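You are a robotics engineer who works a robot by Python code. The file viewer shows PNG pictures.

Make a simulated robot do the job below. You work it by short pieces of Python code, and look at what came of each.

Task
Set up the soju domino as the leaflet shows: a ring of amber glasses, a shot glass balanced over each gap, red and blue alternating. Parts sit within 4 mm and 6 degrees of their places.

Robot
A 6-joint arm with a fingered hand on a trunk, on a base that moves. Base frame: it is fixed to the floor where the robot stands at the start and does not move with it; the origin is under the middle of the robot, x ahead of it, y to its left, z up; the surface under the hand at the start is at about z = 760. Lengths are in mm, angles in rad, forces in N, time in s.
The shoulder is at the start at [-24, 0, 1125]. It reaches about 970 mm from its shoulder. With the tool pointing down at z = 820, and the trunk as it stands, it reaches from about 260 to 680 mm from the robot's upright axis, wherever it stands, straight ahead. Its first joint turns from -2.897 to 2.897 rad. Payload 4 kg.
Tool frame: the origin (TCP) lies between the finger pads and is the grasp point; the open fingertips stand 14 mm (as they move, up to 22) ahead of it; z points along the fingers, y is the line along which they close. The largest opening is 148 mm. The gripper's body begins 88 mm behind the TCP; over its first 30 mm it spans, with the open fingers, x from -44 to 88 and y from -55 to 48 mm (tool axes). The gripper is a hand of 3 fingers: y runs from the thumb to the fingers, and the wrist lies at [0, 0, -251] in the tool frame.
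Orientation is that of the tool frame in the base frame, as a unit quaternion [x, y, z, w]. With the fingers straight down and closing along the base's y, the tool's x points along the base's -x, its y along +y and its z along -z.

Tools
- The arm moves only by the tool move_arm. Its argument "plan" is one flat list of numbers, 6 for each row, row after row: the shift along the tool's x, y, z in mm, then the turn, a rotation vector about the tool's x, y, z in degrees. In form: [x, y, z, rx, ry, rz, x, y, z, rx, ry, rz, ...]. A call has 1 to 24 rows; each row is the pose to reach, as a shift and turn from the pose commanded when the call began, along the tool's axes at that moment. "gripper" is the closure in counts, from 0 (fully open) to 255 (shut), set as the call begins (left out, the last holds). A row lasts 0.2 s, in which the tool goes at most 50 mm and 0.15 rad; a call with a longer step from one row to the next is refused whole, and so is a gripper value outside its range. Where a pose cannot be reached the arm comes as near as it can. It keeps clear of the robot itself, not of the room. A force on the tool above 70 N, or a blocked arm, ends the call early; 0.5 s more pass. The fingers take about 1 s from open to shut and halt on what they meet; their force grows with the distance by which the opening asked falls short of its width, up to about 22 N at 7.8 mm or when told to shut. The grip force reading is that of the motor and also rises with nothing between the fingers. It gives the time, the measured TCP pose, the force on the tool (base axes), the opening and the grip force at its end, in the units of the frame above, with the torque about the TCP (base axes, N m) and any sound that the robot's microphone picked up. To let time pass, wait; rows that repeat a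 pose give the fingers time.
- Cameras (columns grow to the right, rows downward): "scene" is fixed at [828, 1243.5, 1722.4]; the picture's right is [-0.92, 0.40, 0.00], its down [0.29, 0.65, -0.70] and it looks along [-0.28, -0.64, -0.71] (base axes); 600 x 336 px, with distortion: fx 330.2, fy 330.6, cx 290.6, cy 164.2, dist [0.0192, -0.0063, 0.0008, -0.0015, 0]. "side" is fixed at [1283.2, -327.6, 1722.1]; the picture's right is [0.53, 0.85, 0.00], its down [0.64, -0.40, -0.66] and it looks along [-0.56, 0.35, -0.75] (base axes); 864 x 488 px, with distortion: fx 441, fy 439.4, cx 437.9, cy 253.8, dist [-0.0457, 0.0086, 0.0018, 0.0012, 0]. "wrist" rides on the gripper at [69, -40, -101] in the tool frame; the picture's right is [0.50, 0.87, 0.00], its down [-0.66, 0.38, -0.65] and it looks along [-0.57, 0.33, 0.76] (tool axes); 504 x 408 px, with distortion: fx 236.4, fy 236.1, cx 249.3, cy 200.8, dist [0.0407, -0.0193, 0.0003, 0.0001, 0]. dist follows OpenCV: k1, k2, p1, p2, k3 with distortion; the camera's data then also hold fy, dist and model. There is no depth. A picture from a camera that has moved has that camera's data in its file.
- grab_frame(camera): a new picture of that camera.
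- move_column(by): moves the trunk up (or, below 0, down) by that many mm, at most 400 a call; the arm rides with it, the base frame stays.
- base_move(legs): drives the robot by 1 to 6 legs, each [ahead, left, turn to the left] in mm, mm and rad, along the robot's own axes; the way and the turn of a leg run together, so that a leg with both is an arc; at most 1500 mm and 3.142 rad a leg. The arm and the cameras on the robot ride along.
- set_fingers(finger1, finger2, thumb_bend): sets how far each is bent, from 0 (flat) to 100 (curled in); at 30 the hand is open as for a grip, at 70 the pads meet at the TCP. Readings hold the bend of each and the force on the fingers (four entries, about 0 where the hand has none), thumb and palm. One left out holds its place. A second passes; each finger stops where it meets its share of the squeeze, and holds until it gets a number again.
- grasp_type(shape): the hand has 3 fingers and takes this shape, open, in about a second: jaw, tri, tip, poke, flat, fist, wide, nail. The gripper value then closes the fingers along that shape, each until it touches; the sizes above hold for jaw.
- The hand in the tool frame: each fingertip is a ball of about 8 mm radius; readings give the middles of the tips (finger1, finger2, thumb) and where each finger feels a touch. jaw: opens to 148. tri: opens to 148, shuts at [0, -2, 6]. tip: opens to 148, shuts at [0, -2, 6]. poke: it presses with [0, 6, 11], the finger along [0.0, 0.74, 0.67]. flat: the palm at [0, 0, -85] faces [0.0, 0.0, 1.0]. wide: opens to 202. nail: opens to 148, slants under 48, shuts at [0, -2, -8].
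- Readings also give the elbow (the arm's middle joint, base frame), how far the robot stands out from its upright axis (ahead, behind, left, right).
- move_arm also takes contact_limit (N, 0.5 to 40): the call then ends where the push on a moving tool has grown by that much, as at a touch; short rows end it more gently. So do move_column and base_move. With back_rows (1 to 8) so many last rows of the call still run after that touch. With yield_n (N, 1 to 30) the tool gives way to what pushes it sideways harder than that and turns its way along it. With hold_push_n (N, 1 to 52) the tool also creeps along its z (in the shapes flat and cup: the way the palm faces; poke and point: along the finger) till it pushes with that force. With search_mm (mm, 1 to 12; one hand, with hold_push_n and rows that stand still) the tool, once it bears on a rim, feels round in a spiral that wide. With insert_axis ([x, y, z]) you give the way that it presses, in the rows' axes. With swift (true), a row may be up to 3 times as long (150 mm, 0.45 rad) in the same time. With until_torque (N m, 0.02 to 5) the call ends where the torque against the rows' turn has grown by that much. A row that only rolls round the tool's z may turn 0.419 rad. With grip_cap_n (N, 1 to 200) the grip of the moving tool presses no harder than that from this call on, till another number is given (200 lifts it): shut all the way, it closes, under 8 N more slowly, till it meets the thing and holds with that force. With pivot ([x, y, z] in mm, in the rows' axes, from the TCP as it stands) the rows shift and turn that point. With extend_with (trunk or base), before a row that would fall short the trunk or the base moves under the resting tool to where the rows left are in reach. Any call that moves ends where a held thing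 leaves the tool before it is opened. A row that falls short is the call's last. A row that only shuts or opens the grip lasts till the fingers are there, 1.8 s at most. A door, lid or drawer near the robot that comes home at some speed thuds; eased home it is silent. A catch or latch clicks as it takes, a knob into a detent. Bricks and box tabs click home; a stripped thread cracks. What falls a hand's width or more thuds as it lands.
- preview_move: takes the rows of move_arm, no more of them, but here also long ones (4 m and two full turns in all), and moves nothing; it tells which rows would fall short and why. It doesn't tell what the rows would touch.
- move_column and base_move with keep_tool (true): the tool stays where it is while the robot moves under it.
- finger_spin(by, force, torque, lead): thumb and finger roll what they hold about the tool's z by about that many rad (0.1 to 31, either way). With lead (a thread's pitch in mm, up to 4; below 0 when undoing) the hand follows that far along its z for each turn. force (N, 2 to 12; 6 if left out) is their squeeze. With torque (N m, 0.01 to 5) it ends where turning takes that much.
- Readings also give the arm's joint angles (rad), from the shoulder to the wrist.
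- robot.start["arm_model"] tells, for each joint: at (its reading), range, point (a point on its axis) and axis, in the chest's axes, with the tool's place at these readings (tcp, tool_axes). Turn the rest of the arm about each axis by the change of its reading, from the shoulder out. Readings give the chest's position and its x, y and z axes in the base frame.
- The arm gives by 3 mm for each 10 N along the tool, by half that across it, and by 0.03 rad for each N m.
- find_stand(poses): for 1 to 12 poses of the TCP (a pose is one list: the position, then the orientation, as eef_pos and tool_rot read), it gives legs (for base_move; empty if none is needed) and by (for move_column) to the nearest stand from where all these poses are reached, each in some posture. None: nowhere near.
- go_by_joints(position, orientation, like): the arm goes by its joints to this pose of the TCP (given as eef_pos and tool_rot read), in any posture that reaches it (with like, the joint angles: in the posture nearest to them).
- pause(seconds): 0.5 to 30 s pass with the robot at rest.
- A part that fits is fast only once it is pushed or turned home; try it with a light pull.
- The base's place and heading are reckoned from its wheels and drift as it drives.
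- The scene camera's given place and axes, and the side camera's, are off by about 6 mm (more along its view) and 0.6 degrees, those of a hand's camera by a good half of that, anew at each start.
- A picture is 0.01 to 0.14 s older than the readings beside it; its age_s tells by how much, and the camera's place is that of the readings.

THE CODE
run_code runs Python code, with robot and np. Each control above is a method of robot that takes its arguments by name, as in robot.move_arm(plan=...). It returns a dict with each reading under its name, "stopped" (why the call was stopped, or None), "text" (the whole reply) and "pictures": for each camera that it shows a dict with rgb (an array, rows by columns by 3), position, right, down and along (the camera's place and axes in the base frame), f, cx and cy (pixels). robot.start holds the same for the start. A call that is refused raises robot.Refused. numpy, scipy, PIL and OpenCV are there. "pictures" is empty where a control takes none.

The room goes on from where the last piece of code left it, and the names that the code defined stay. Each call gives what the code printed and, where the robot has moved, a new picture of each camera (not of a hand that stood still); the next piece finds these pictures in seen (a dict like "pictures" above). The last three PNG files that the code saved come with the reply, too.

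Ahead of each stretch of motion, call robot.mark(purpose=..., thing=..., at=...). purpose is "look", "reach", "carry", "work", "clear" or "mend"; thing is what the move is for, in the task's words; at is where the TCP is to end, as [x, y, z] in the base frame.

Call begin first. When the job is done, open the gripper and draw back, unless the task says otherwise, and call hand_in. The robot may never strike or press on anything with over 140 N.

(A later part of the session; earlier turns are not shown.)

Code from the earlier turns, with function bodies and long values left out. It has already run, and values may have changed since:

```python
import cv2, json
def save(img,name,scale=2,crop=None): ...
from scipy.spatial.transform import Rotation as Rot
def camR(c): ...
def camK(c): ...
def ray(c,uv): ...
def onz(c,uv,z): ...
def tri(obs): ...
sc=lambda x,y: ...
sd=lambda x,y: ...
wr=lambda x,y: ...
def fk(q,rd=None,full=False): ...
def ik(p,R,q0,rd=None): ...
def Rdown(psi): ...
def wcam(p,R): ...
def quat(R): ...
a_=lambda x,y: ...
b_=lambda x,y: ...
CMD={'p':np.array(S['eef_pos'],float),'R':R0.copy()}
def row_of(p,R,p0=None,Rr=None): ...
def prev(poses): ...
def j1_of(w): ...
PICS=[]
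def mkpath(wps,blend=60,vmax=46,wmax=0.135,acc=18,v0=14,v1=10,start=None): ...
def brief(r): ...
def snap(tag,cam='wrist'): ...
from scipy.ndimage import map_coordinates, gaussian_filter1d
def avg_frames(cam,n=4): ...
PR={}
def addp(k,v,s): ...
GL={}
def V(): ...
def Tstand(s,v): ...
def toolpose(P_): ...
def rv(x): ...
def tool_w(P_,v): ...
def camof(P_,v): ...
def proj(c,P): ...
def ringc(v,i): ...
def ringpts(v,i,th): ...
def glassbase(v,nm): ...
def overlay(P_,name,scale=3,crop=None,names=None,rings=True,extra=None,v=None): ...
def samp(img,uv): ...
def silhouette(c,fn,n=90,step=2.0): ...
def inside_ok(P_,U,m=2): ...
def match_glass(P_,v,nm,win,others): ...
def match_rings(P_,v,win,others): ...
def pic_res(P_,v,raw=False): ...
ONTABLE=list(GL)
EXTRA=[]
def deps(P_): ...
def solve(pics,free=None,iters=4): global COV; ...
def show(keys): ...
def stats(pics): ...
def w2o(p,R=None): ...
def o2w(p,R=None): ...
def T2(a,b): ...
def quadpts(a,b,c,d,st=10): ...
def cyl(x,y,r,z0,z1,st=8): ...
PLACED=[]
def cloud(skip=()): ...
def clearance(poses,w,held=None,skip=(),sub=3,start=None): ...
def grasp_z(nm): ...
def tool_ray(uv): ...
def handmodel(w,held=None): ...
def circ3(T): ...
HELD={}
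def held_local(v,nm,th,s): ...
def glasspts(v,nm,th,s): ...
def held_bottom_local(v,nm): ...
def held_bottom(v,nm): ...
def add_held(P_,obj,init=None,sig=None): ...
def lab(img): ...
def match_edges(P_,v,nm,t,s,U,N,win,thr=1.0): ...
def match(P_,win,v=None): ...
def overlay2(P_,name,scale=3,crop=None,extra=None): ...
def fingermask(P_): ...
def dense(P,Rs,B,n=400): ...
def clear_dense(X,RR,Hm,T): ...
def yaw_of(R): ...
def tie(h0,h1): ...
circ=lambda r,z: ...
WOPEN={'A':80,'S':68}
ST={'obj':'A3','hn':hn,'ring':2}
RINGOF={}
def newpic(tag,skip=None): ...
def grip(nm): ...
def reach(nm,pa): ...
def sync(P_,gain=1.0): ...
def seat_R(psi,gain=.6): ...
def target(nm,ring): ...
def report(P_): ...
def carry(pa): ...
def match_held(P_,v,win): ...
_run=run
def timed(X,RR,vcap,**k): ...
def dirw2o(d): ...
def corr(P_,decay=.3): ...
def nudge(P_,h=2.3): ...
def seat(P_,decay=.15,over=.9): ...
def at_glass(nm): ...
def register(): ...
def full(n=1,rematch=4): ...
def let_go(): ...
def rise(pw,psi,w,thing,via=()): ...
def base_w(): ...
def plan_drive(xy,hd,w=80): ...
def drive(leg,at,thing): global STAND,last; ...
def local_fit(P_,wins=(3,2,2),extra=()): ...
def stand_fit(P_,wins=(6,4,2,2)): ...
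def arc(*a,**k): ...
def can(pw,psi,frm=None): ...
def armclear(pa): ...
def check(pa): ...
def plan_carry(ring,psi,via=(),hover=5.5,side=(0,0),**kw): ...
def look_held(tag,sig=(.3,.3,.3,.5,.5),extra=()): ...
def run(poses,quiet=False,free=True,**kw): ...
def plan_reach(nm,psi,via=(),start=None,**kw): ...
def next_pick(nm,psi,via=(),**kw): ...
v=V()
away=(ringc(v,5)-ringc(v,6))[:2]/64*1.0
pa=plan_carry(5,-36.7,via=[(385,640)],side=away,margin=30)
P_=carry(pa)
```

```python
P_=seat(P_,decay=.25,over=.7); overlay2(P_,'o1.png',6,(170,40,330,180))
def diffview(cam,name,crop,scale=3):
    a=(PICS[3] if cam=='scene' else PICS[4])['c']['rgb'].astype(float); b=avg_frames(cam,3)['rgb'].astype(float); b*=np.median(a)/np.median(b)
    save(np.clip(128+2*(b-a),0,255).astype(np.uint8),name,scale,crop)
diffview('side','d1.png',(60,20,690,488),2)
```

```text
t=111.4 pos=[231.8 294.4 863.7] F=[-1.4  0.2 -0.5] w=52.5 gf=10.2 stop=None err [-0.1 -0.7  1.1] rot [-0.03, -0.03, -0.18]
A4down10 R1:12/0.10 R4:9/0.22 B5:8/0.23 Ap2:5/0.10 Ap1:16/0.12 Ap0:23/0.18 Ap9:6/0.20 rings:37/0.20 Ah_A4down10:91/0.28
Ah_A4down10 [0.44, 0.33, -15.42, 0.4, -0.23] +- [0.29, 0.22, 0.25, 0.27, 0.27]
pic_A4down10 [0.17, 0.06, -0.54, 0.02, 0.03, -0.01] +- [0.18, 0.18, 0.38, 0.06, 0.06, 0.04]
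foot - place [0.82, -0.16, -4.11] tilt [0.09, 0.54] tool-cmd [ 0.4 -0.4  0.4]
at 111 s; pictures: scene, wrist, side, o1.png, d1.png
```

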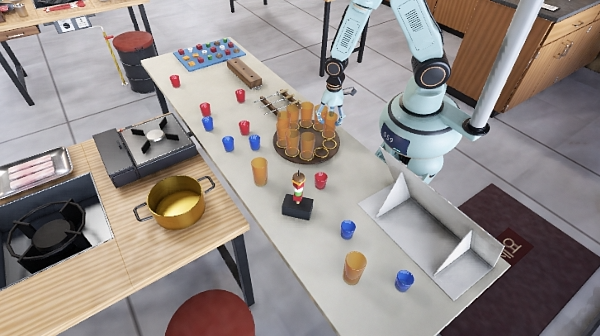

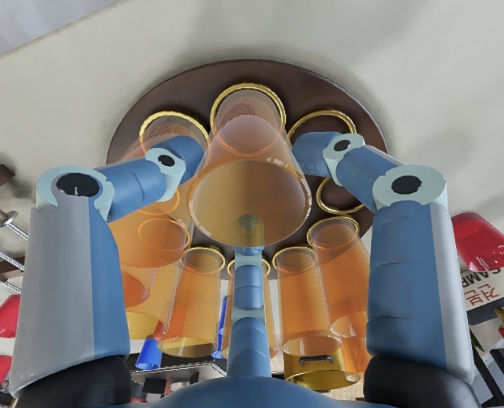

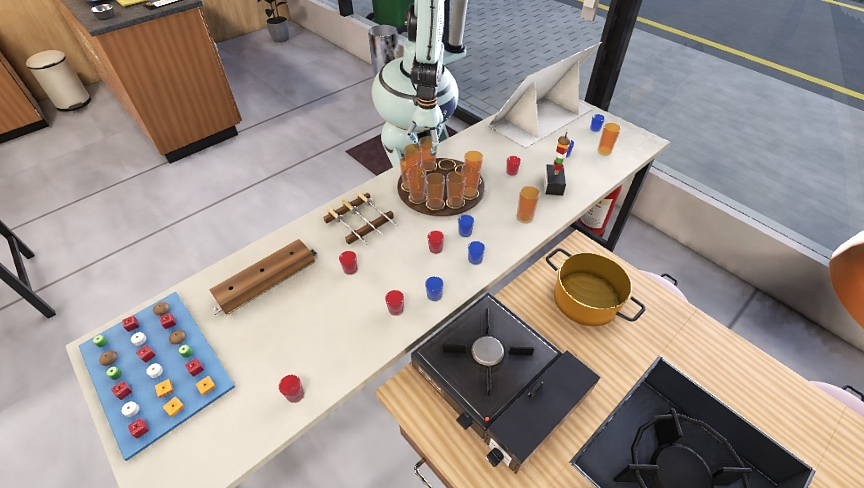

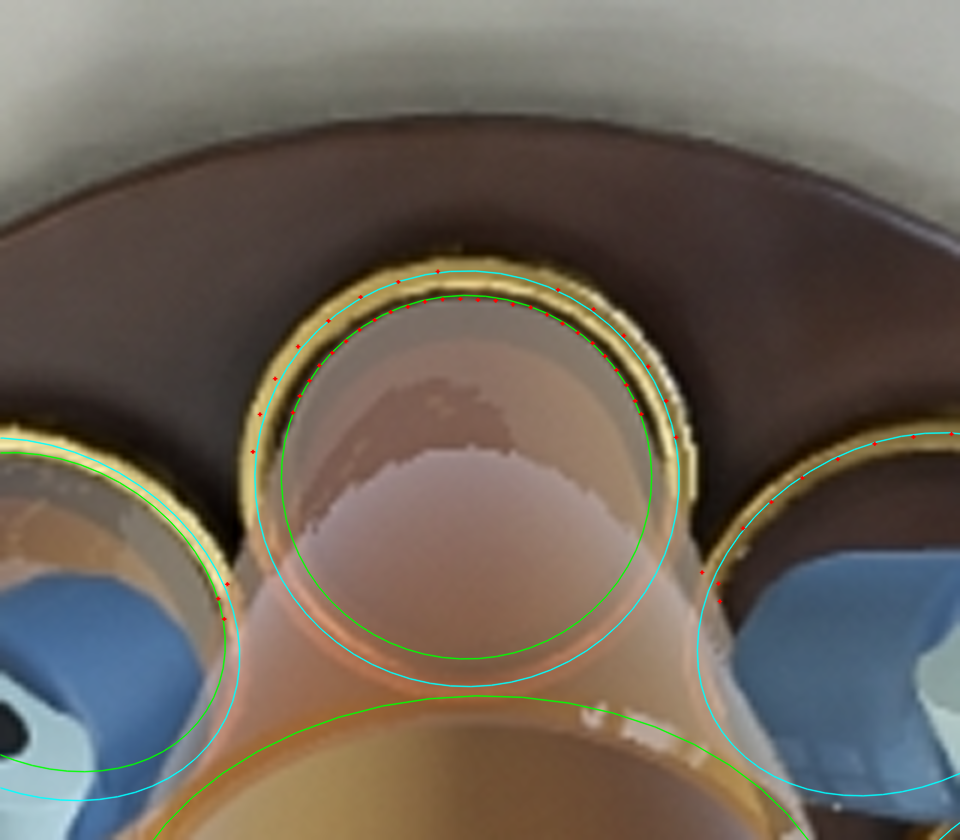

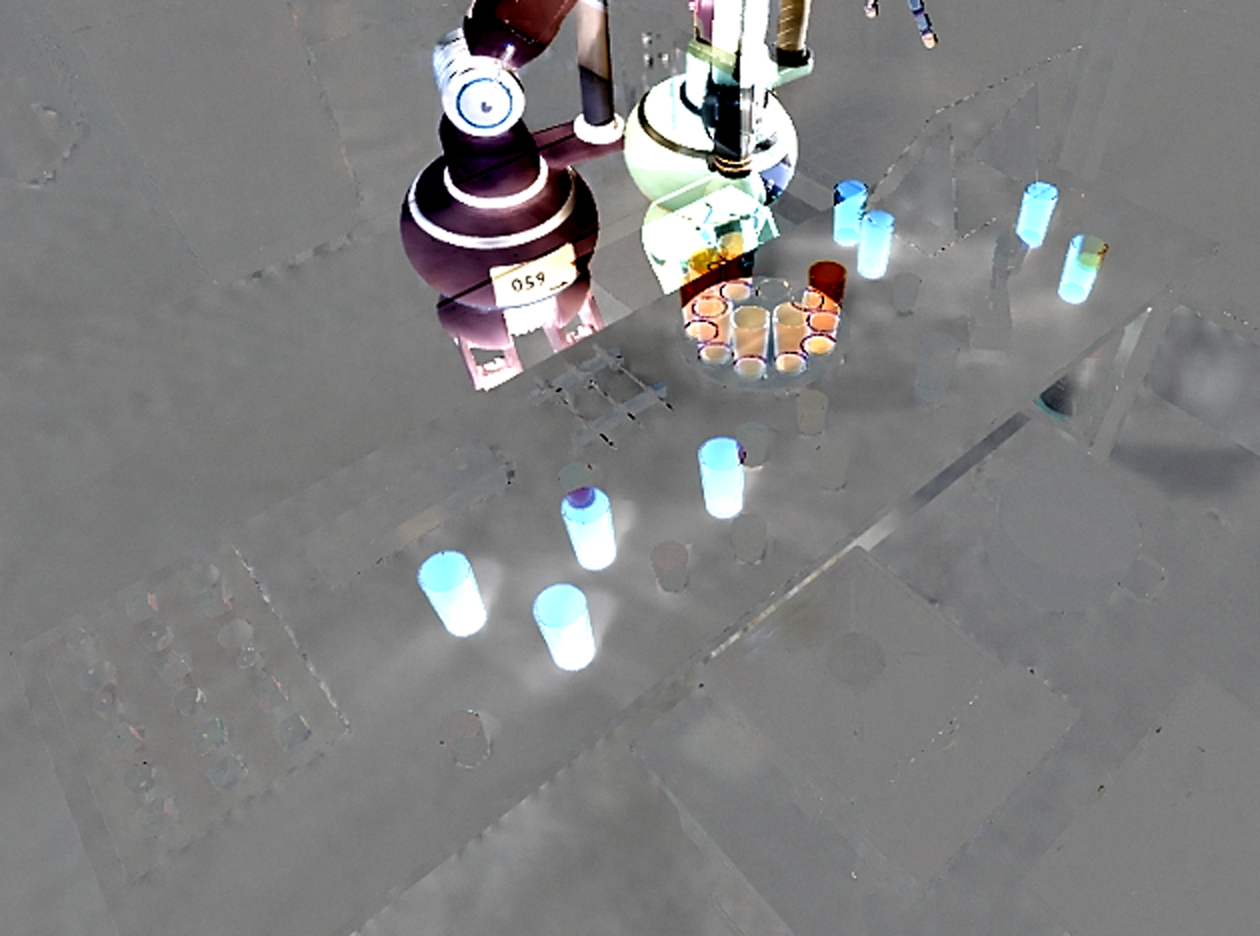

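```python
P_=next_pick('A5',-45,via=[(385,640)],margin=35,zmin=975); overlay2(P_,'o2.png',2); full(1)
v=V(); away=(ringc(v,4)-ringc(v,5))[:2]/64*.7
pa=plan_carry(4,-72.7,via=[(385,640)],side=away,margin=35,zmin=975); P_=carry(pa); full(1); report(P_); overlay2(P_,'o1.png',3)
```

```text
arc top 975 blend 130 rows 21; end clearances 8.9 9.4
arm clearance 103, elbow min 0.82, j7 -1.71..-0.07
t=112.5 pos=[231.8 294.4 864. ] F=[0.1 0.  1.2] w=79.3 gf=0.0 stop=None err [-0.1 -0.7  1.4] rot [-0.03, -0.03, -0.18]
t=117.0 pos=[478.1 899.4 852.2] F=[0.1 0.3 0.2] w=79.4 gf=0.0 stop=None err [0.4 0.1 1.9] rot [0.0, 0.0, 0.3]
glass - tool [ 0.3 -1.2] z off 1.8
t=118.9 pos=[478.2 899.2 851.8] F=[ 0.1  0.1 -0.2] w=52.3 gf=10.2 stop=None err [ 0.4 -0.1  1. ] rot [0.0, 0.0, 0.25]
fingers [9.1, 8.7, 0.0, 0.0, 9.1, 0.0] [[24.8, 15.2, 6.4], [-25.6, 15.2, 6.3], [0.0, -27.6, 5.0]]
A5grip B1:49/0.12 Ah_A5grip:108/0.13
Ah_A5grip [-0.48, -0.31, -15.9, -0.03, -0.22] +- [0.41, 0.24, 0.3, 0.26, 0.35]
pic_A5grip [-0.44, -0.01, -0.74, 0.0, 0.0, -0.01] +- [0.2, 0.33, 0.35, 0.07, 0.07, 0.07]
foot in tool [-0.8 -0.3 88. ] moved [0.3 0.2]
arc top 975 blend 130 rows 20; end clearances 60.0 5.2
arm clearance 116, elbow min 0.82, j7 -0.85..-0.06
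t=123.3 pos=[255.4 354.3 872.3] F=[-0.9  0.3 -1.5] w=51.8 gf=10.1 stop=None err [-2.9  0.4  0.1] rot [0.06, 0.39, -0.08]
fingers [8.1, 8.9, 0.0, 0.1, 8.9, 0.1]
A5hover A1:11/0.18 R4:16/0.26 Ap0:8/0.46 Ap9:24/0.24 Ap8:29/0.21 rings:27/0.21 Ah_A5hover:85/0.21
Ah_A5hover [-0.58, -0.43, -16.02, -0.4, -0.15] +- [0.2, 0.16, 0.18, 0.26, 0.22]
pic_A5hover [0.78, -0.7, -0.81, 0.06, 0.03, -0.01] +- [0.19, 0.19, 0.33, 0.06, 0.07, 0.04]
foot - place [-1.47, 0.45, 4.89] tilt [-0.04, -0.22] tool-cmd [-1.1 -0.6 -0.7]
A5hover A1:11/0.16 R4:16/0.26 Ap0:7/0.36 Ap9:24/0.26 Ap8:29/0.21 rings:27/0.20 Ah_A5hover:85/0.22
Ah_A5hover [-0.56, -0.42, -16.04, -0.44, -0.16] +- [0.31, 0.22, 0.46, 0.28, 0.27]
pic_A5hover [0.64, -0.6, -0.74, 0.06, 0.03, -0.01] +- [0.29, 0.3, 0.35, 0.06, 0.07, 0.05]
foot - place [-1.46, 0.44, 4.96] tilt [-0.08, -0.23] tool-cmd [-1.2 -0.5 -0.6]
at 123 s; pictures: scene, wrist, side, o2.png, o1.png
```

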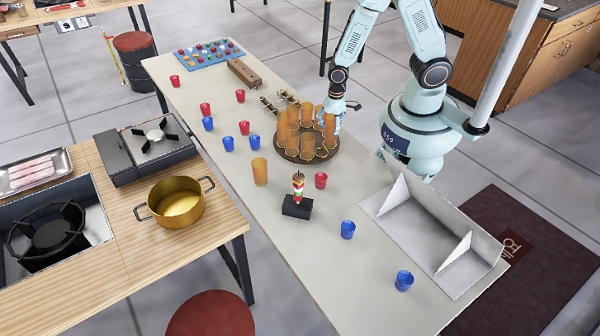

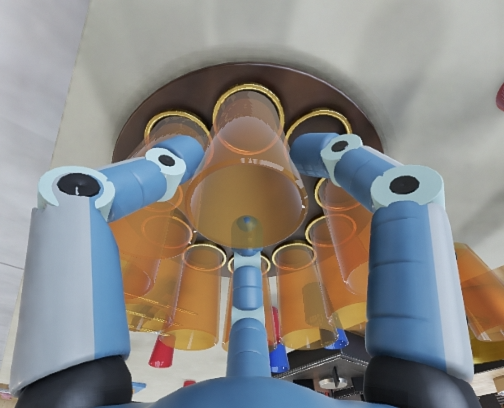

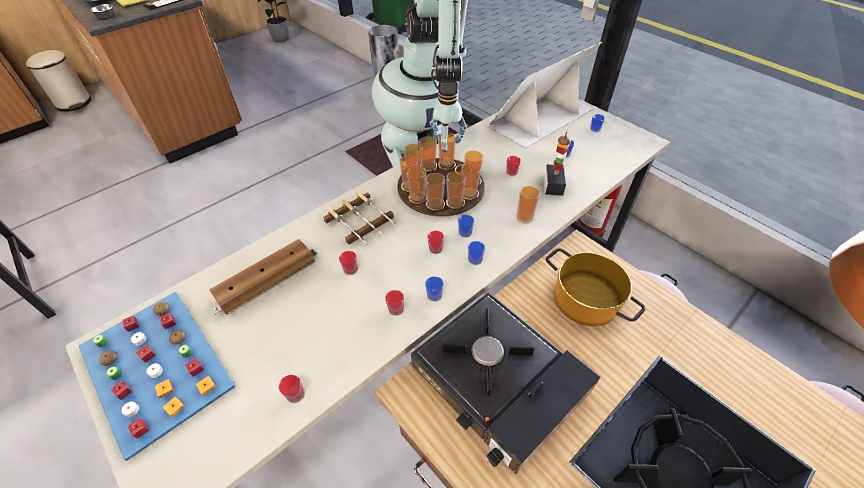

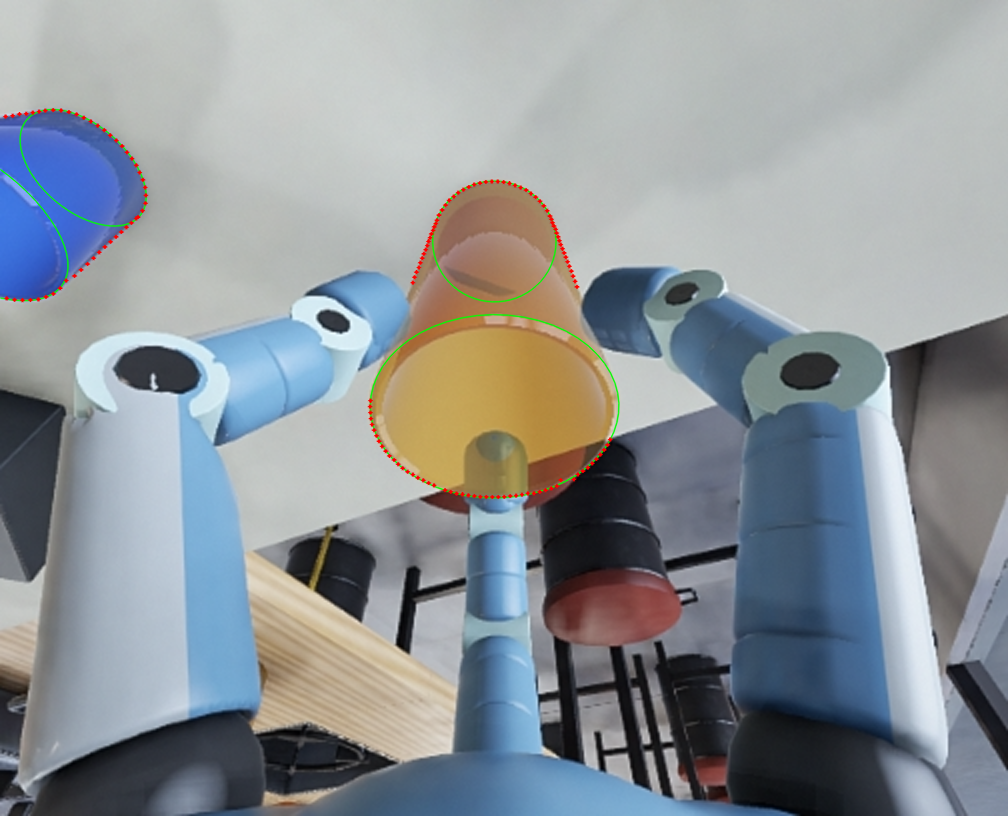

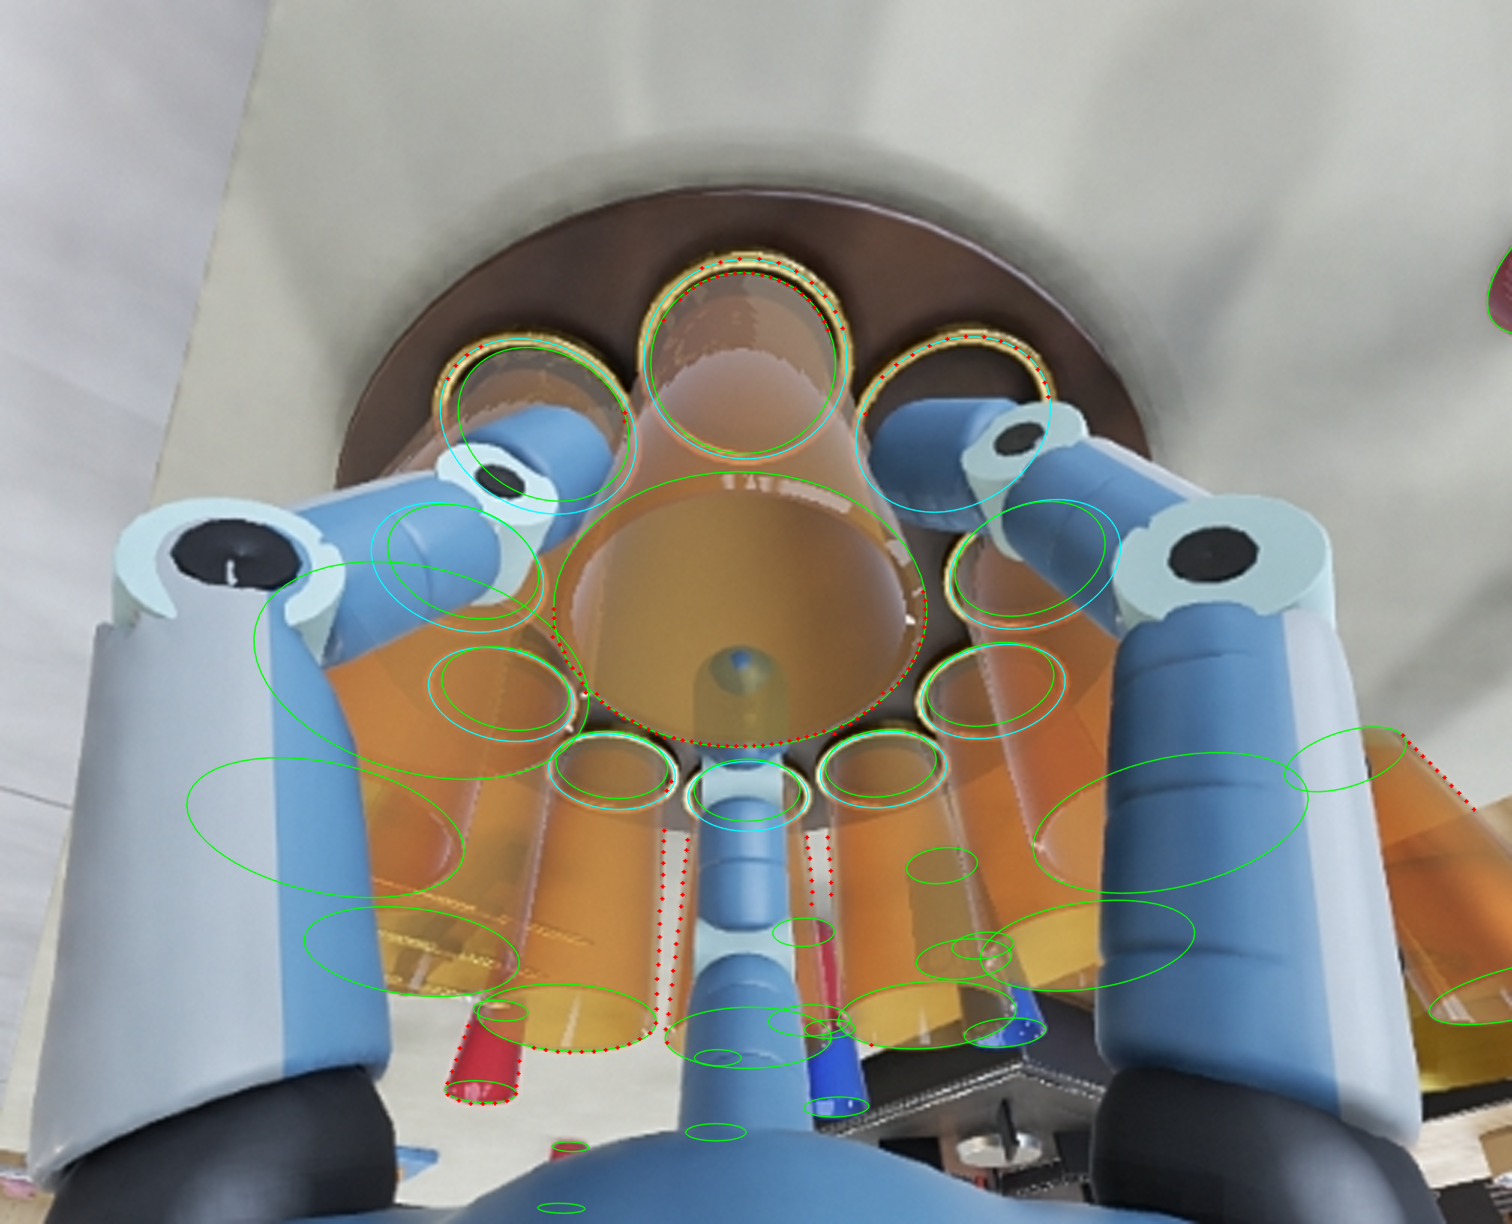

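```python
P_=seat(P_,decay=.45,over=.7); overlay2(P_,'o1.png',6,(170,40,330,180))
```

```text
t=124.6 pos=[257.1 352.2 862.6] F=[0.8 0.6 0.4] w=51.8 gf=9.5 stop=None err [-1.4 -1.2 -0.1] rot [0.08, 0.18, -0.07]
A5down11 A1:12/0.10 R4:15/0.28 Ap0:7/0.36 Ap9:28/0.18 Ap8:30/0.12 rings:31/0.20 Ah_A5down11:91/0.24
Ah_A5down11 [-0.58, -0.47, -15.89, -0.42, -0.38] +- [0.29, 0.2, 0.25, 0.25, 0.27]
pic_A5down11 [1.1, -0.03, -0.04, 0.03, 0.0, 0.03] +- [0.16, 0.18, 0.31, 0.06, 0.06, 0.04]
foot - place [0.63, -0.89, -3.95] tilt [-0.23, -0.01] tool-cmd [-0.2 -0.8  0. ]
at 125 s; pictures: scene, wrist, side, o1.png
```

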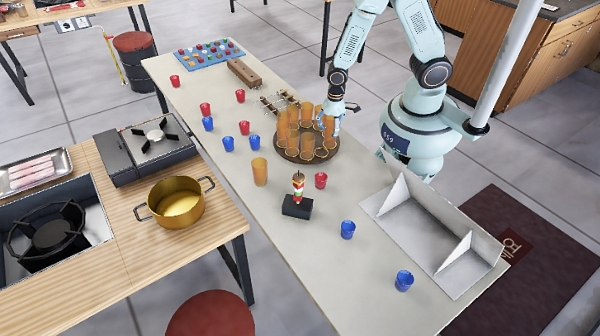

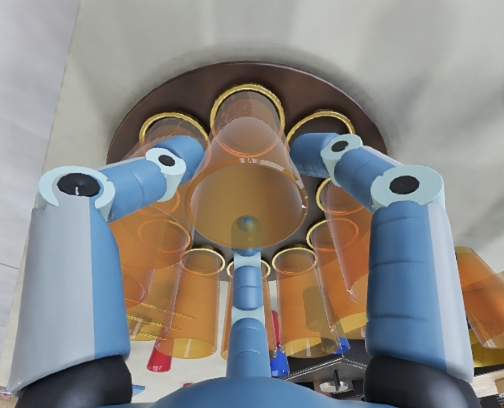

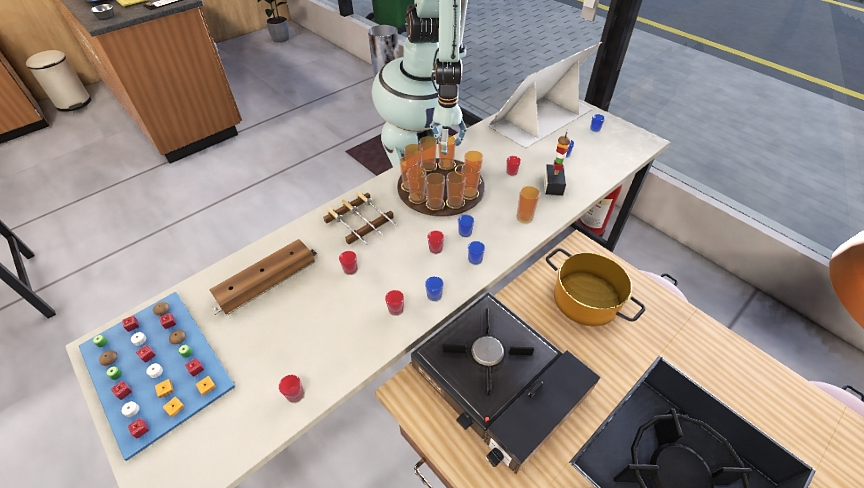

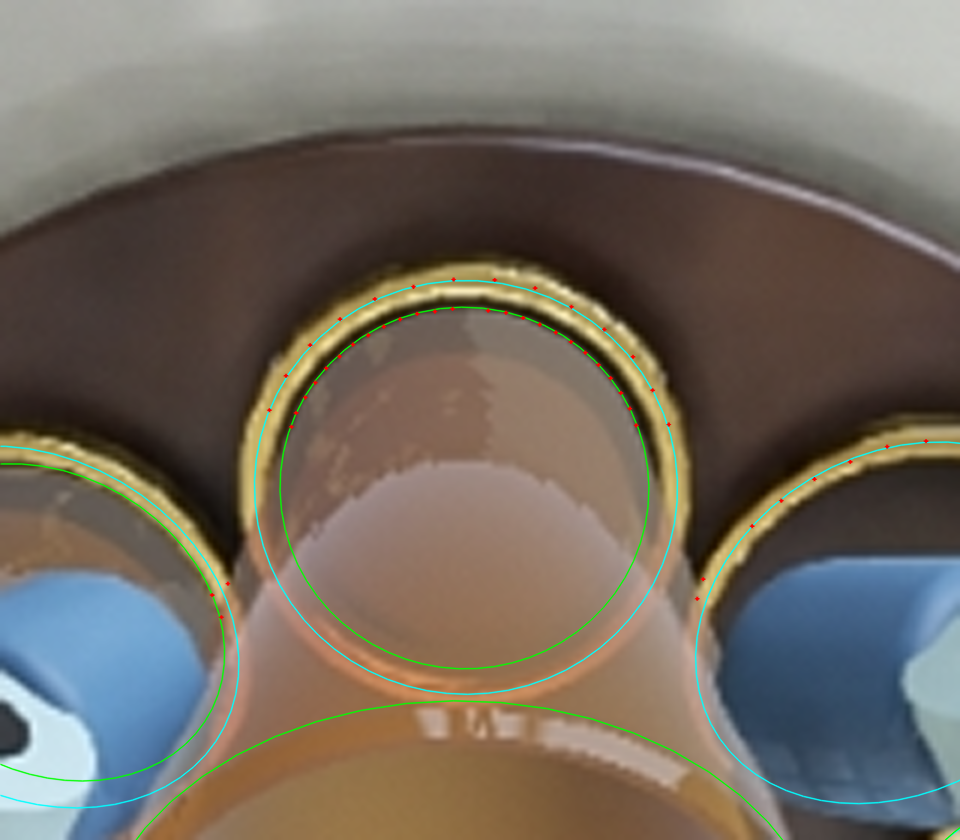

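```python
P_=next_pick('A1',-90,margin=30); overlay2(P_,'o2.png',2); full(1)
pa=plan_carry(3,-108.7,margin=28,hover=7); print(np.array([o2w(p) for p,R in pa])); P_=carry(pa); full(1); report(P_); overlay2(P_,'o1.png',3)
```

```text
arc top 955 blend 130 rows 14; end clearances 8.7 9.3
arm clearance 150, elbow min 1.10, j7 -0.83..-0.08
t=125.8 pos=[257.  352.1 862.4] F=[0.  0.5 1.2] w=79.1 gf=0.1 stop=None err [-1.5 -1.3 -0.3] rot [0.08, 0.18, -0.07]
t=129.0 pos=[600.3 423.8 846.4] F=[-1.5 -0.7  0.7] w=79.0 gf=0.0 stop=None err [ 3.1 -0.8 -4. ] rot [0.16, -0.16, -0.02]
glass - tool [-2.9  0.7] z off -3.4
t=130.9 pos=[600.4 423.8 846.2] F=[ 0.7 -0.8 -0.2] w=52.1 gf=10.4 stop=None err [ 2.6 -0.6 -3.6] rot [0.14, -0.14, 0.06]
fingers [9.7, 9.3, 0.0, 0.0, 9.7, 0.0] [[24.3, 13.7, 6.0], [-25.6, 12.7, 5.9], [0.4, -29.0, 5.2]]
A1grip R3:23/0.22 R5:8/0.27 B3:17/0.13 B4:35/0.17 B5:22/0.18 rings:18/0.21 Ah_A1grip:118/0.18
Ah_A1grip [0.22, -0.96, -19.8, 0.22, -0.24] +- [0.35, 0.24, 0.26, 0.27, 0.33]
pic_A1grip [-0.26, 0.33, 0.17, -0.02, -0.01, -0.05] +- [0.25, 0.34, 0.27, 0.05, 0.06, 0.05]
foot in tool [-0.1 -1.3 84.2] moved [ 1.8 -0.3]
arc top 1003 blend 55 rows 16; end clearances 60.0 3.1
arm clearance 161, elbow min 1.07, j7 -0.08..0.04
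[[ 590.7  424.5  868.7]
 [ 590.7  424.5  902.3]
 [ 590.7  424.5  946.1]
 [ 575.1  422.2  985.8]
 [ 534.8  416.5 1001.4]
 [ 491.2  410.2 1002.8]
 [ 447.5  404.  1002.8]
 [ 403.8  397.7 1002.8]
 [ 360.1  391.5 1001. ]
 [ 323.2  386.2  986.1]
 [ 309.   384.2  963. ]
 [ 307.2  383.9  937. ]
 [ 307.2  383.9  911.7]
 [ 307.2  383.9  890.4]
 [ 307.2  383.9  876.5]
 [ 307.2  383.9  869.9]]
t=134.6 pos=[315.3 383.9 871. ] F=[-0.2  0.4 -1.4] w=52.1 gf=9.6 stop=None err [0.9 0.2 1.1] rot [0.25, -0.3, 0.03]
fingers [9.1, 8.9, 0.1, 0.0, 8.8, 0.1]
A1hover R4:10/0.22 R5:10/0.30 Ap9:26/0.24 Ap8:28/0.16 Ap7:28/0.25 Ap6:5/0.49 rings:20/0.17 Ah_A1hover:85/0.32
Ah_A1hover [0.03, -0.84, -20.05, 0.23, -0.04] +- [0.21, 0.17, 0.18, 0.23, 0.24]
pic_A1hover [-0.82, -0.04, -0.57, -0.0, 0.02, -0.05] +- [0.19, 0.19, 0.27, 0.06, 0.06, 0.04]
foot - place [0.08, 0.79, 7.4] tilt [-0.2, -0.39] tool-cmd [-0.6  0.3 -0.2]
A1hover R4:10/0.20 R5:10/0.26 Ap9:27/0.22 Ap8:29/0.17 Ap7:28/0.20 Ap6:5/0.25 rings:20/0.16 Ah_A1hover:85/0.39
Ah_A1hover [-0.04, -0.81, -19.95, 0.24, 0.01] +- [0.31, 0.23, 0.45, 0.26, 0.29]
pic_A1hover [-0.73, -0.0, -0.53, 0.0, 0.02, -0.04] +- [0.28, 0.28, 0.32, 0.06, 0.06, 0.05]
foot - place [0.08, 0.81, 7.44] tilt [-0.22, -0.44] tool-cmd [-0.5  0.4 -0.2]
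at 135 s; pictures: scene, wrist, side, o2.png, o1.png
```

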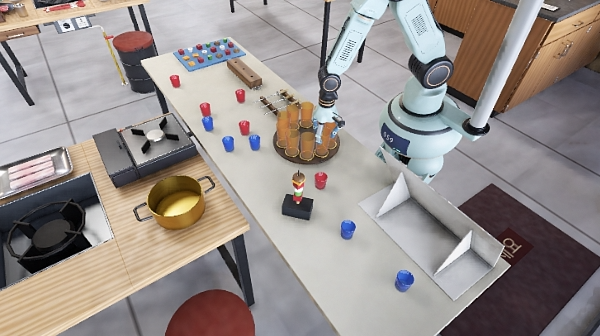

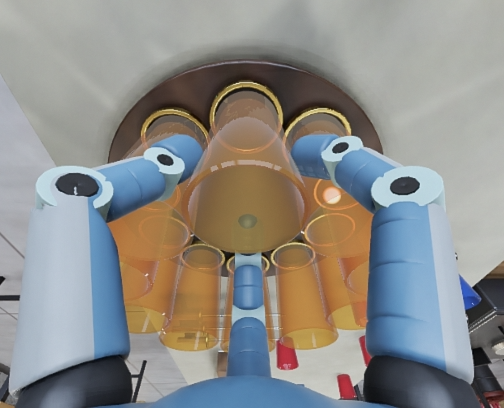

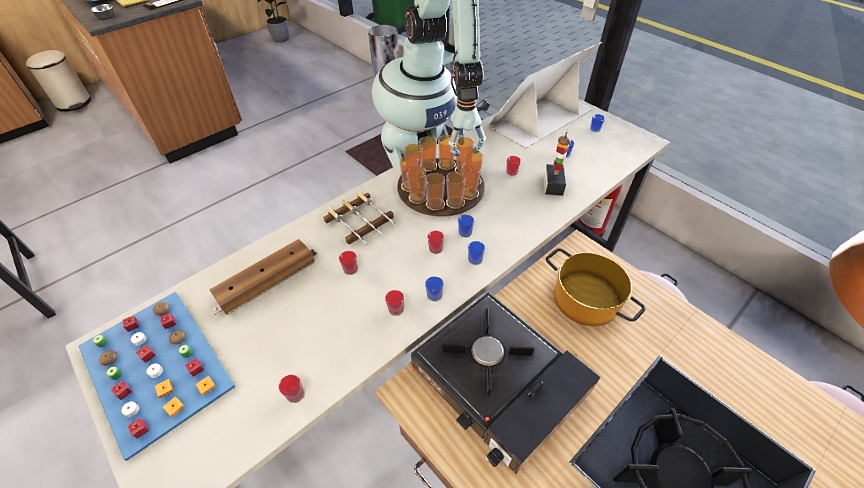

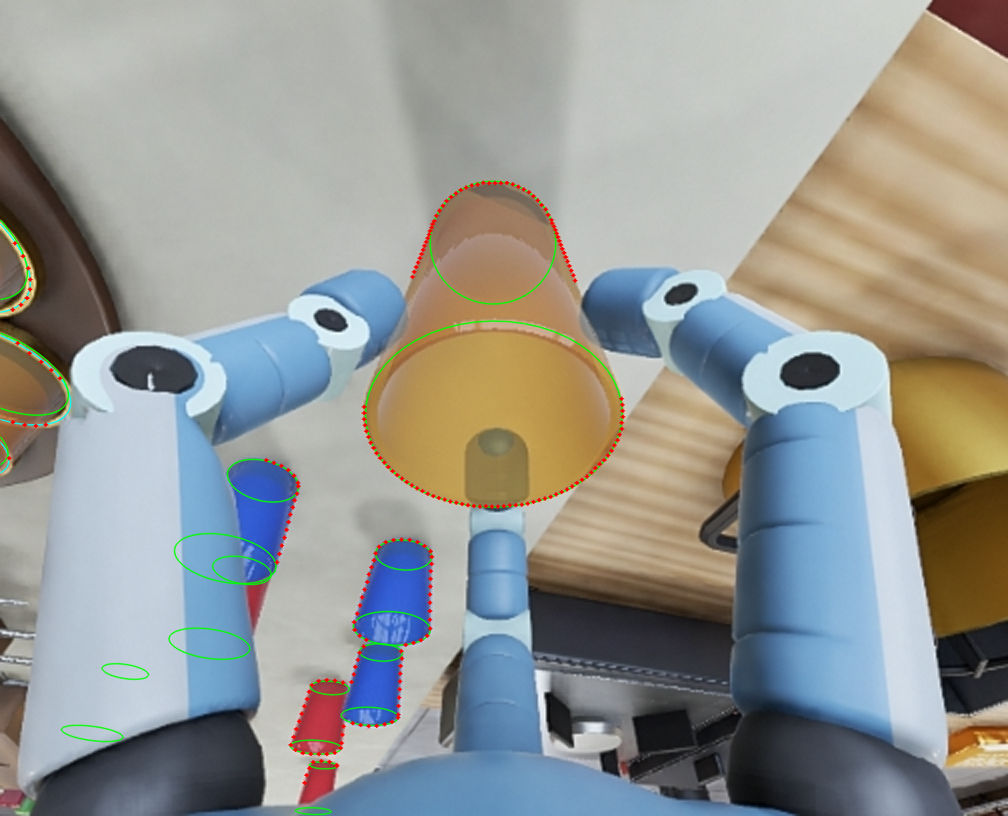

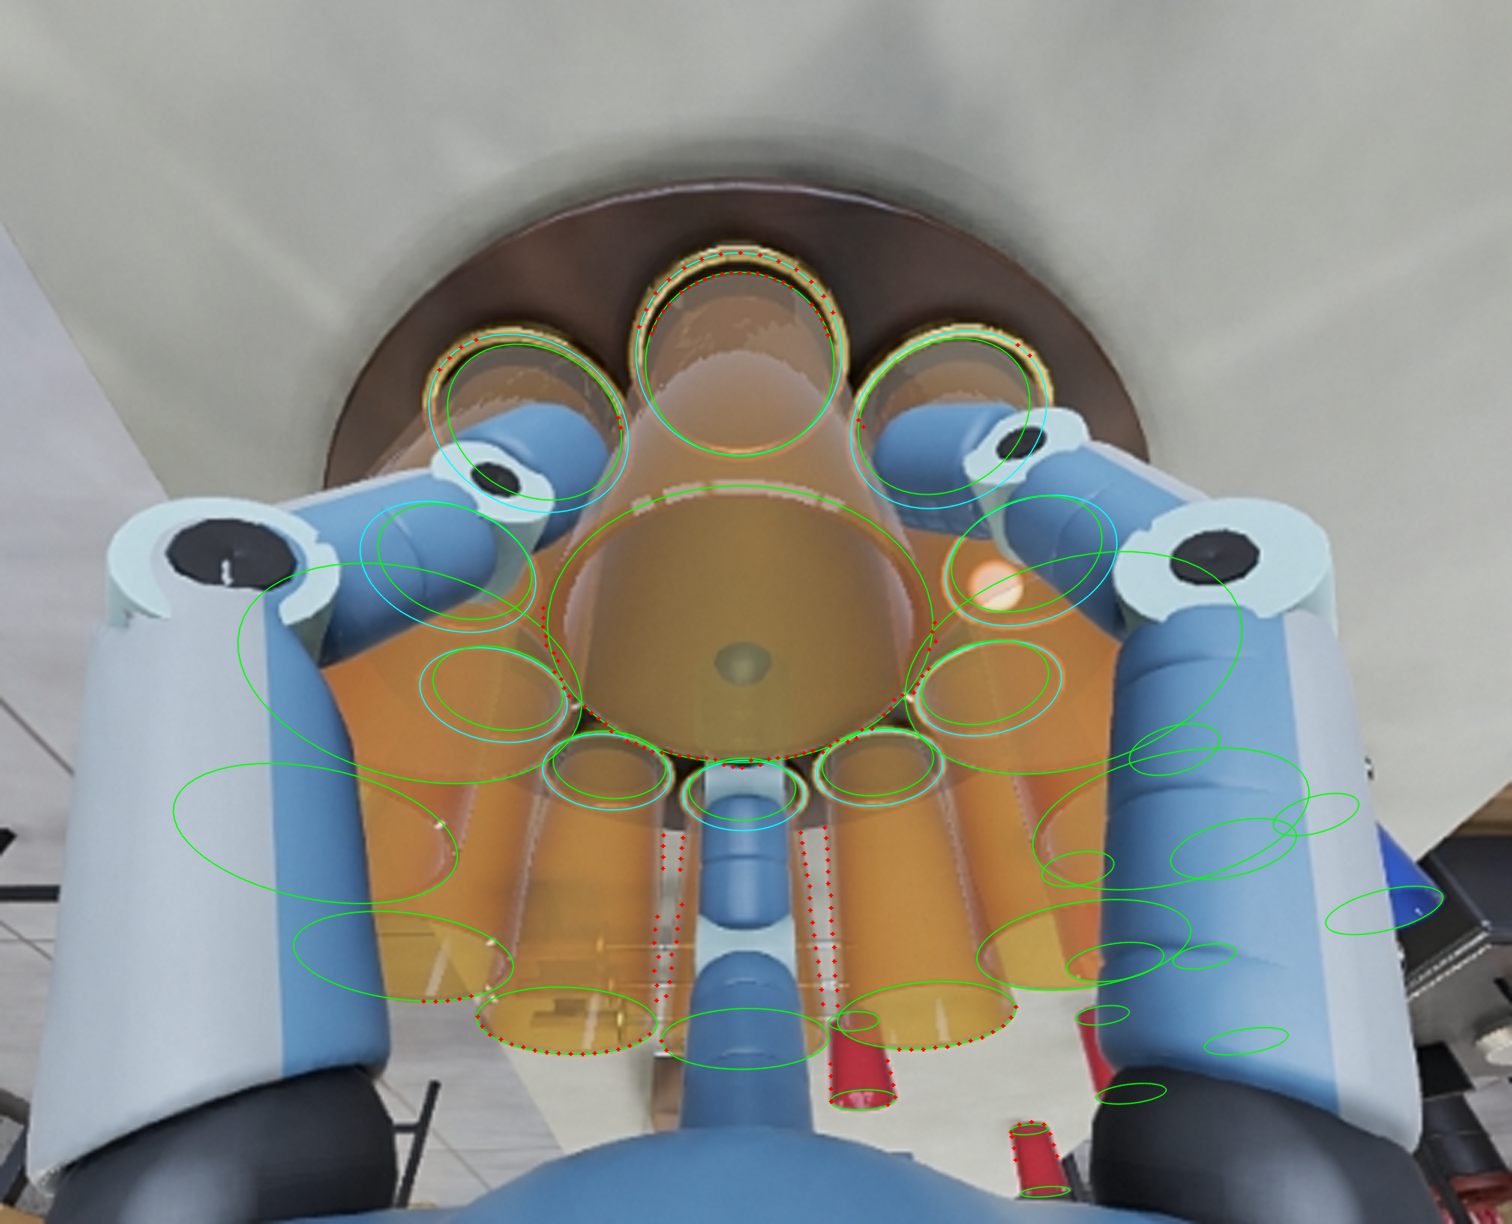

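```python
P_=seat(P_,decay=.4,over=.7); overlay2(P_,'o1.png',6,(170,40,330,180)); full(1); v=V()
for nm in PLACED: print(nm,v[nm]-ringc(v,RINGOF[nm]),np.round(COV[nm],2))
show(['tray','tz','A','S','wrist'])
```

```text
t=136.7 pos=[315.1 383.5 858.3] F=[ 0.7  0.9 -0.6] w=52.7 gf=9.7 stop=stopped in row 6: the force on the tool  err [0.8 0.4 0. ] rot [0.21, -0.26, 0.03]
A1down12 R5:8/0.24 Ap9:27/0.21 Ap8:25/0.25 Ap7:30/0.20 rings:14/0.10 Ah_A1down12:80/0.29
Ah_A1down12 [-0.33, -0.78, -19.85, 0.26, -0.45] +- [0.31, 0.2, 0.25, 0.26, 0.3]
pic_A1down12 [-0.16, -0.23, -0.25, -0.0, 0.0, -0.0] +- [0.2, 0.23, 0.26, 0.06, 0.06, 0.05]
foot - place [0.68, -0.66, -4.65] tilt [-0.03, 0.03] tool-cmd [ 0.7  0.5 -0.3]
Ap2 [-0.3 -0.3 -3.8] [0.2 0.2 0.4]
Ap1 [-0.2  0.2 -4. ] [0.3 0.2 0.5]
Ap0 [-0.2 -0.6 -4.1] [0.3 0.2 0.5]
Ap9 [ 0.  -0.6 -3.9] [0.3 0.2 0.5]
Ap8 [-0.5 -0.6 -4. ] [0.3 0.4 0.5]
Ap7 [ 0.6  0.  -4.1] [0.3 0.8 0.5]
Ap6 [ 0.6  0.  -4. ] [1.  0.8 0.5]
Ap5 [ 0.9 -0.3 -4.1] [1.  1.  0.5]
Ap4 [ 0.6 -1.  -4.1] [1.  1.  0.5]
tray [326.66, 282.87, 778.35, 103.58, -6.69, 28.11] +- [0.17, 0.17, 0.4, 0.06, 0.03, 0.03]
tz [762.09] +- [0.41]
A [25.02, 29.76, 104.05] +- [0.07, 0.05, 0.16]
S [19.67, 23.76, 51.08] +- [0.07, 0.07, 0.14]
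wrist [-0.3, 0.52, 1.42, 0.36, -0.32, -0.36] +- [0.14, 0.12, 0.39, 0.02, 0.02, 0.02]
at 137 s; pictures: scene, wrist, side, o1.png
```

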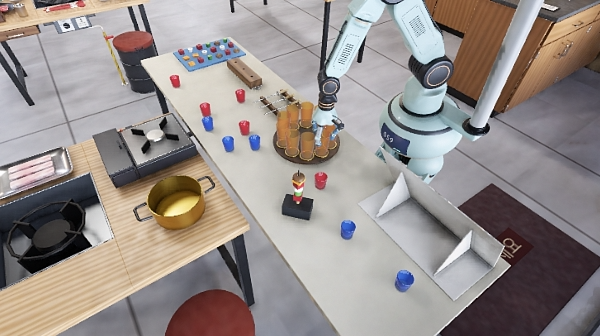

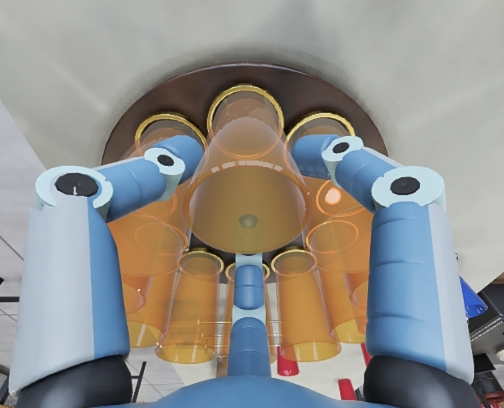

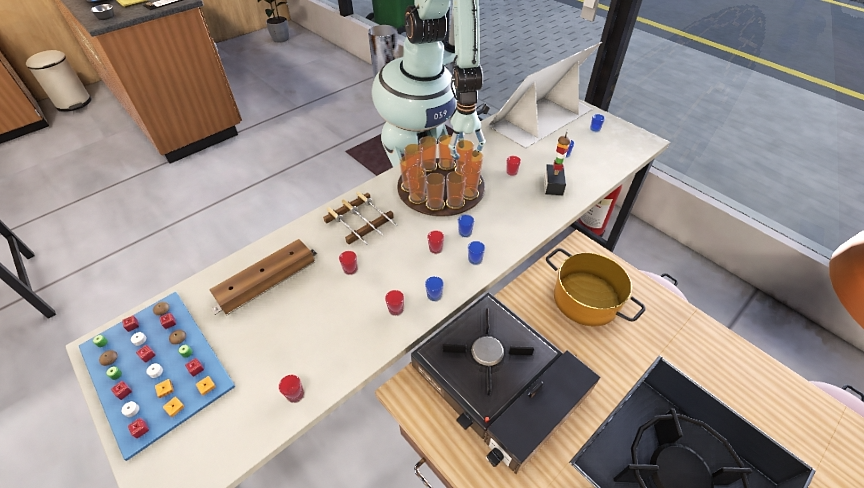

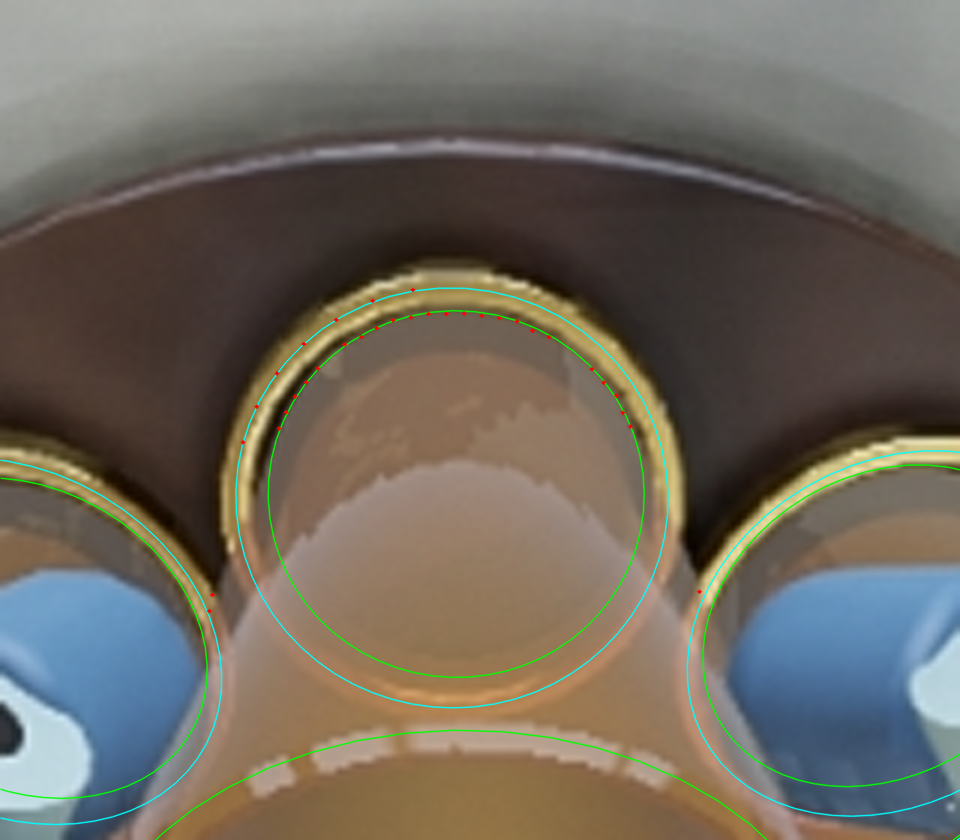

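```python
addp('T',[143,143,12],[4,4,1]); GL['T0']='T'; addp('T0',V()['tray'][:2],5)
EXTRA.append((lambda v:(v['T0']-v['tray'][:2])/.1,{'T0','tray'}))
def match_tray(P_,v,win,others):
    c=camof(P_,v); th=np.linspace(0,2*np.pi,140,endpoint=False); b=glassbase(v,'T0')
    s=(((c['position'][0]-b[0])*np.cos(th)+(c['position'][1]-b[1])*np.sin(th))<v['T'][0]).astype(float)
    X=glasspts(v,'T0',th,s); dep=(X-c['position'])@c['along']; k=(dep>30)&(np.linalg.norm(X-c['position'],axis=1)<1.7*dep); th,s,X=th[k],s[k],X[k]
    if len(th)<5: return None
    U=proj(c,X); T=proj(c,glasspts(v,'T0',th+.005,s))-U; N=np.c_[T[:,1],-T[:,0]]; N/=np.linalg.norm(N,axis=1)[:,None]
    N*=np.sign(((proj(c,X+np.c_[np.cos(th),np.sin(th),0*th])-U)*N).sum(1))[:,None]
    ch=c['rgb'][...,1].astype(float); d=np.arange(-win-2.5,win+2.51,.25); g=gaussian_filter1d(samp(ch,U[:,None]+N[:,None]*d[None,:,None]),2.5,axis=1,order=1)
    g[:,:10]=-9; g[:,-10:]=-9; j=g.argmax(1); ii=np.arange(len(j)); a,b_,c_=g[ii,j-1],g[ii,j],g[ii,j+1]
    E=U+N*(d[j]+.25*np.clip(.5*(a-c_)/(a-2*b_+c_-1e-9),-.5,.5))[:,None]; co=np.stack([samp(c['rgb'][...,q].astype(float),E+N*2.5) for q in range(3)],1)
    ok=inside_ok(P_,E)&(b_>3)&(j>10)&(j<len(d)-11)&((co.max(1)-co.min(1))/(co.max(1)+1)<.2)&(co.min(1)>80)
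    for o,hl in others.items(): ok&=np.array([cv2.pointPolygonTest(hl,(float(e[0]),float(e[1])),True)<-2.5 for e in E])
    return ('g','T0',th[ok],s[ok],E[ok],N[ok]) if ok.sum()>=5 else None
def match(P_,win,v=None):
    v=v or V(); c=camof(P_,v); oth={}
    if 'names' not in P_: P_['names']=list(ONTABLE)+list(PLACED)
    if P_['cam']=='wrist' and 'pic_'+P_['tag'] not in PR: addp('pic_'+P_['tag'],np.zeros(6),[.6,.6,.6,.07,.07,.07])
    for nm in P_['names']+([P_['held']] if 'held' in P_ else []):
        sl=silhouette(c,lambda t,s:glasspts(v,nm,t,s))
        if sl is not None: oth[nm]=sl[4].astype(np.float32)
    M=[match_glass(P_,v,nm,win,oth) for nm in oth if nm not in HELD]
    if P_.get('rings',True): M+=[match_rings(P_,v,win,oth),match_tray(P_,v,win,oth)]
    if 'held' in P_: M+=match_held(P_,v,P_.get('hwin',win))
    P_['M']=[m for m in M if m is not None]
sub=[q for q in PICS if q['tag'] in ('start','tray1','side0','scene0') or q['tag'].endswith('hover') or q['tag']=='A3place']
for win in (3,2):
    for q in sub: match(q,win)
    solve(sub,free={'T','T0'},iters=3)
show(['T','T0']); solve(PICS,iters=2); show(['T','T0','tray','tz','A','S','wrist'])
for q in sub: print(q['tag'],['%d/%.2f/%.2f'%(len(r),np.median(r),np.median(np.abs(r))) for m,r in zip(q['M'],pic_res(q,V(),True)) if m[1]=='T0'])
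def GAP(j):
    v=V(); g=(ringc(v,j)+ringc(v,j+1))/2; a,b='Ap%d'%(j%10),'Ap%d'%((j+1)%10)
    if a in v and b in v: g[:2]=.5*g[:2]+.25*(v[a][:2]+v[b][:2])
    g[2]=v['tz'][0]+12.2+v['A'][2]; return g
for j in range(10): print(j,GAP(j))
```

```text
T [145.09, 145.59, 10.12] +- [0.12, 0.1, 0.26]
T0 [326.72, 282.66] +- [0.07, 0.06]
T [145.12, 145.58, 10.19] +- [0.16, 0.14, 0.31]
T0 [326.73, 282.68] +- [0.18, 0.18]
tray [326.67, 282.85, 778.4, 103.57, -6.69, 28.1] +- [0.17, 0.17, 0.4, 0.06, 0.03, 0.03]
tz [762.06] +- [0.41]
A [25.03, 29.77, 104.08] +- [0.07, 0.05, 0.16]
S [19.67, 23.77, 51.12] +- [0.07, 0.07, 0.14]
wrist [-0.32, 0.52, 1.41, 0.36, -0.32, -0.37] +- [0.14, 0.12, 0.39, 0.02, 0.02, 0.02]
start ['114/0.01/0.16']
tray1 ['113/-0.03/0.11']
scene0 ['135/0.02/0.12']
side0 ['136/-0.12/0.24']
A3place ['22/-0.16/0.20']
A2hover ['23/0.16/0.16']
A7hover ['21/-0.03/0.14']
A8hover ['15/0.06/0.08']
A9hover ['13/0.08/0.13']
A10hover ['14/0.11/0.11']
A6hover ['53/0.07/0.23']
A4hover ['46/-0.11/0.29']
A5hover ['42/0.05/0.31']
A1hover ['20/0.16/0.17']
0 [423.1 302.1 878.3]
1 [393.3 355.3 878.3]
2 [338.2 380.7 878.3]
3 [278.5 368.7 878.3]
4 [237.5 323.7 878.3]
5 [230.4 263.5 878.3]
6 [260.2 210.5 878.3]
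7 [315.2 184.9 878.3]
8 [374.8 196.7 878.3]
9 [416.1 241.4 878.3]
at 137 s; pictures: none, as the robot has not moved
```

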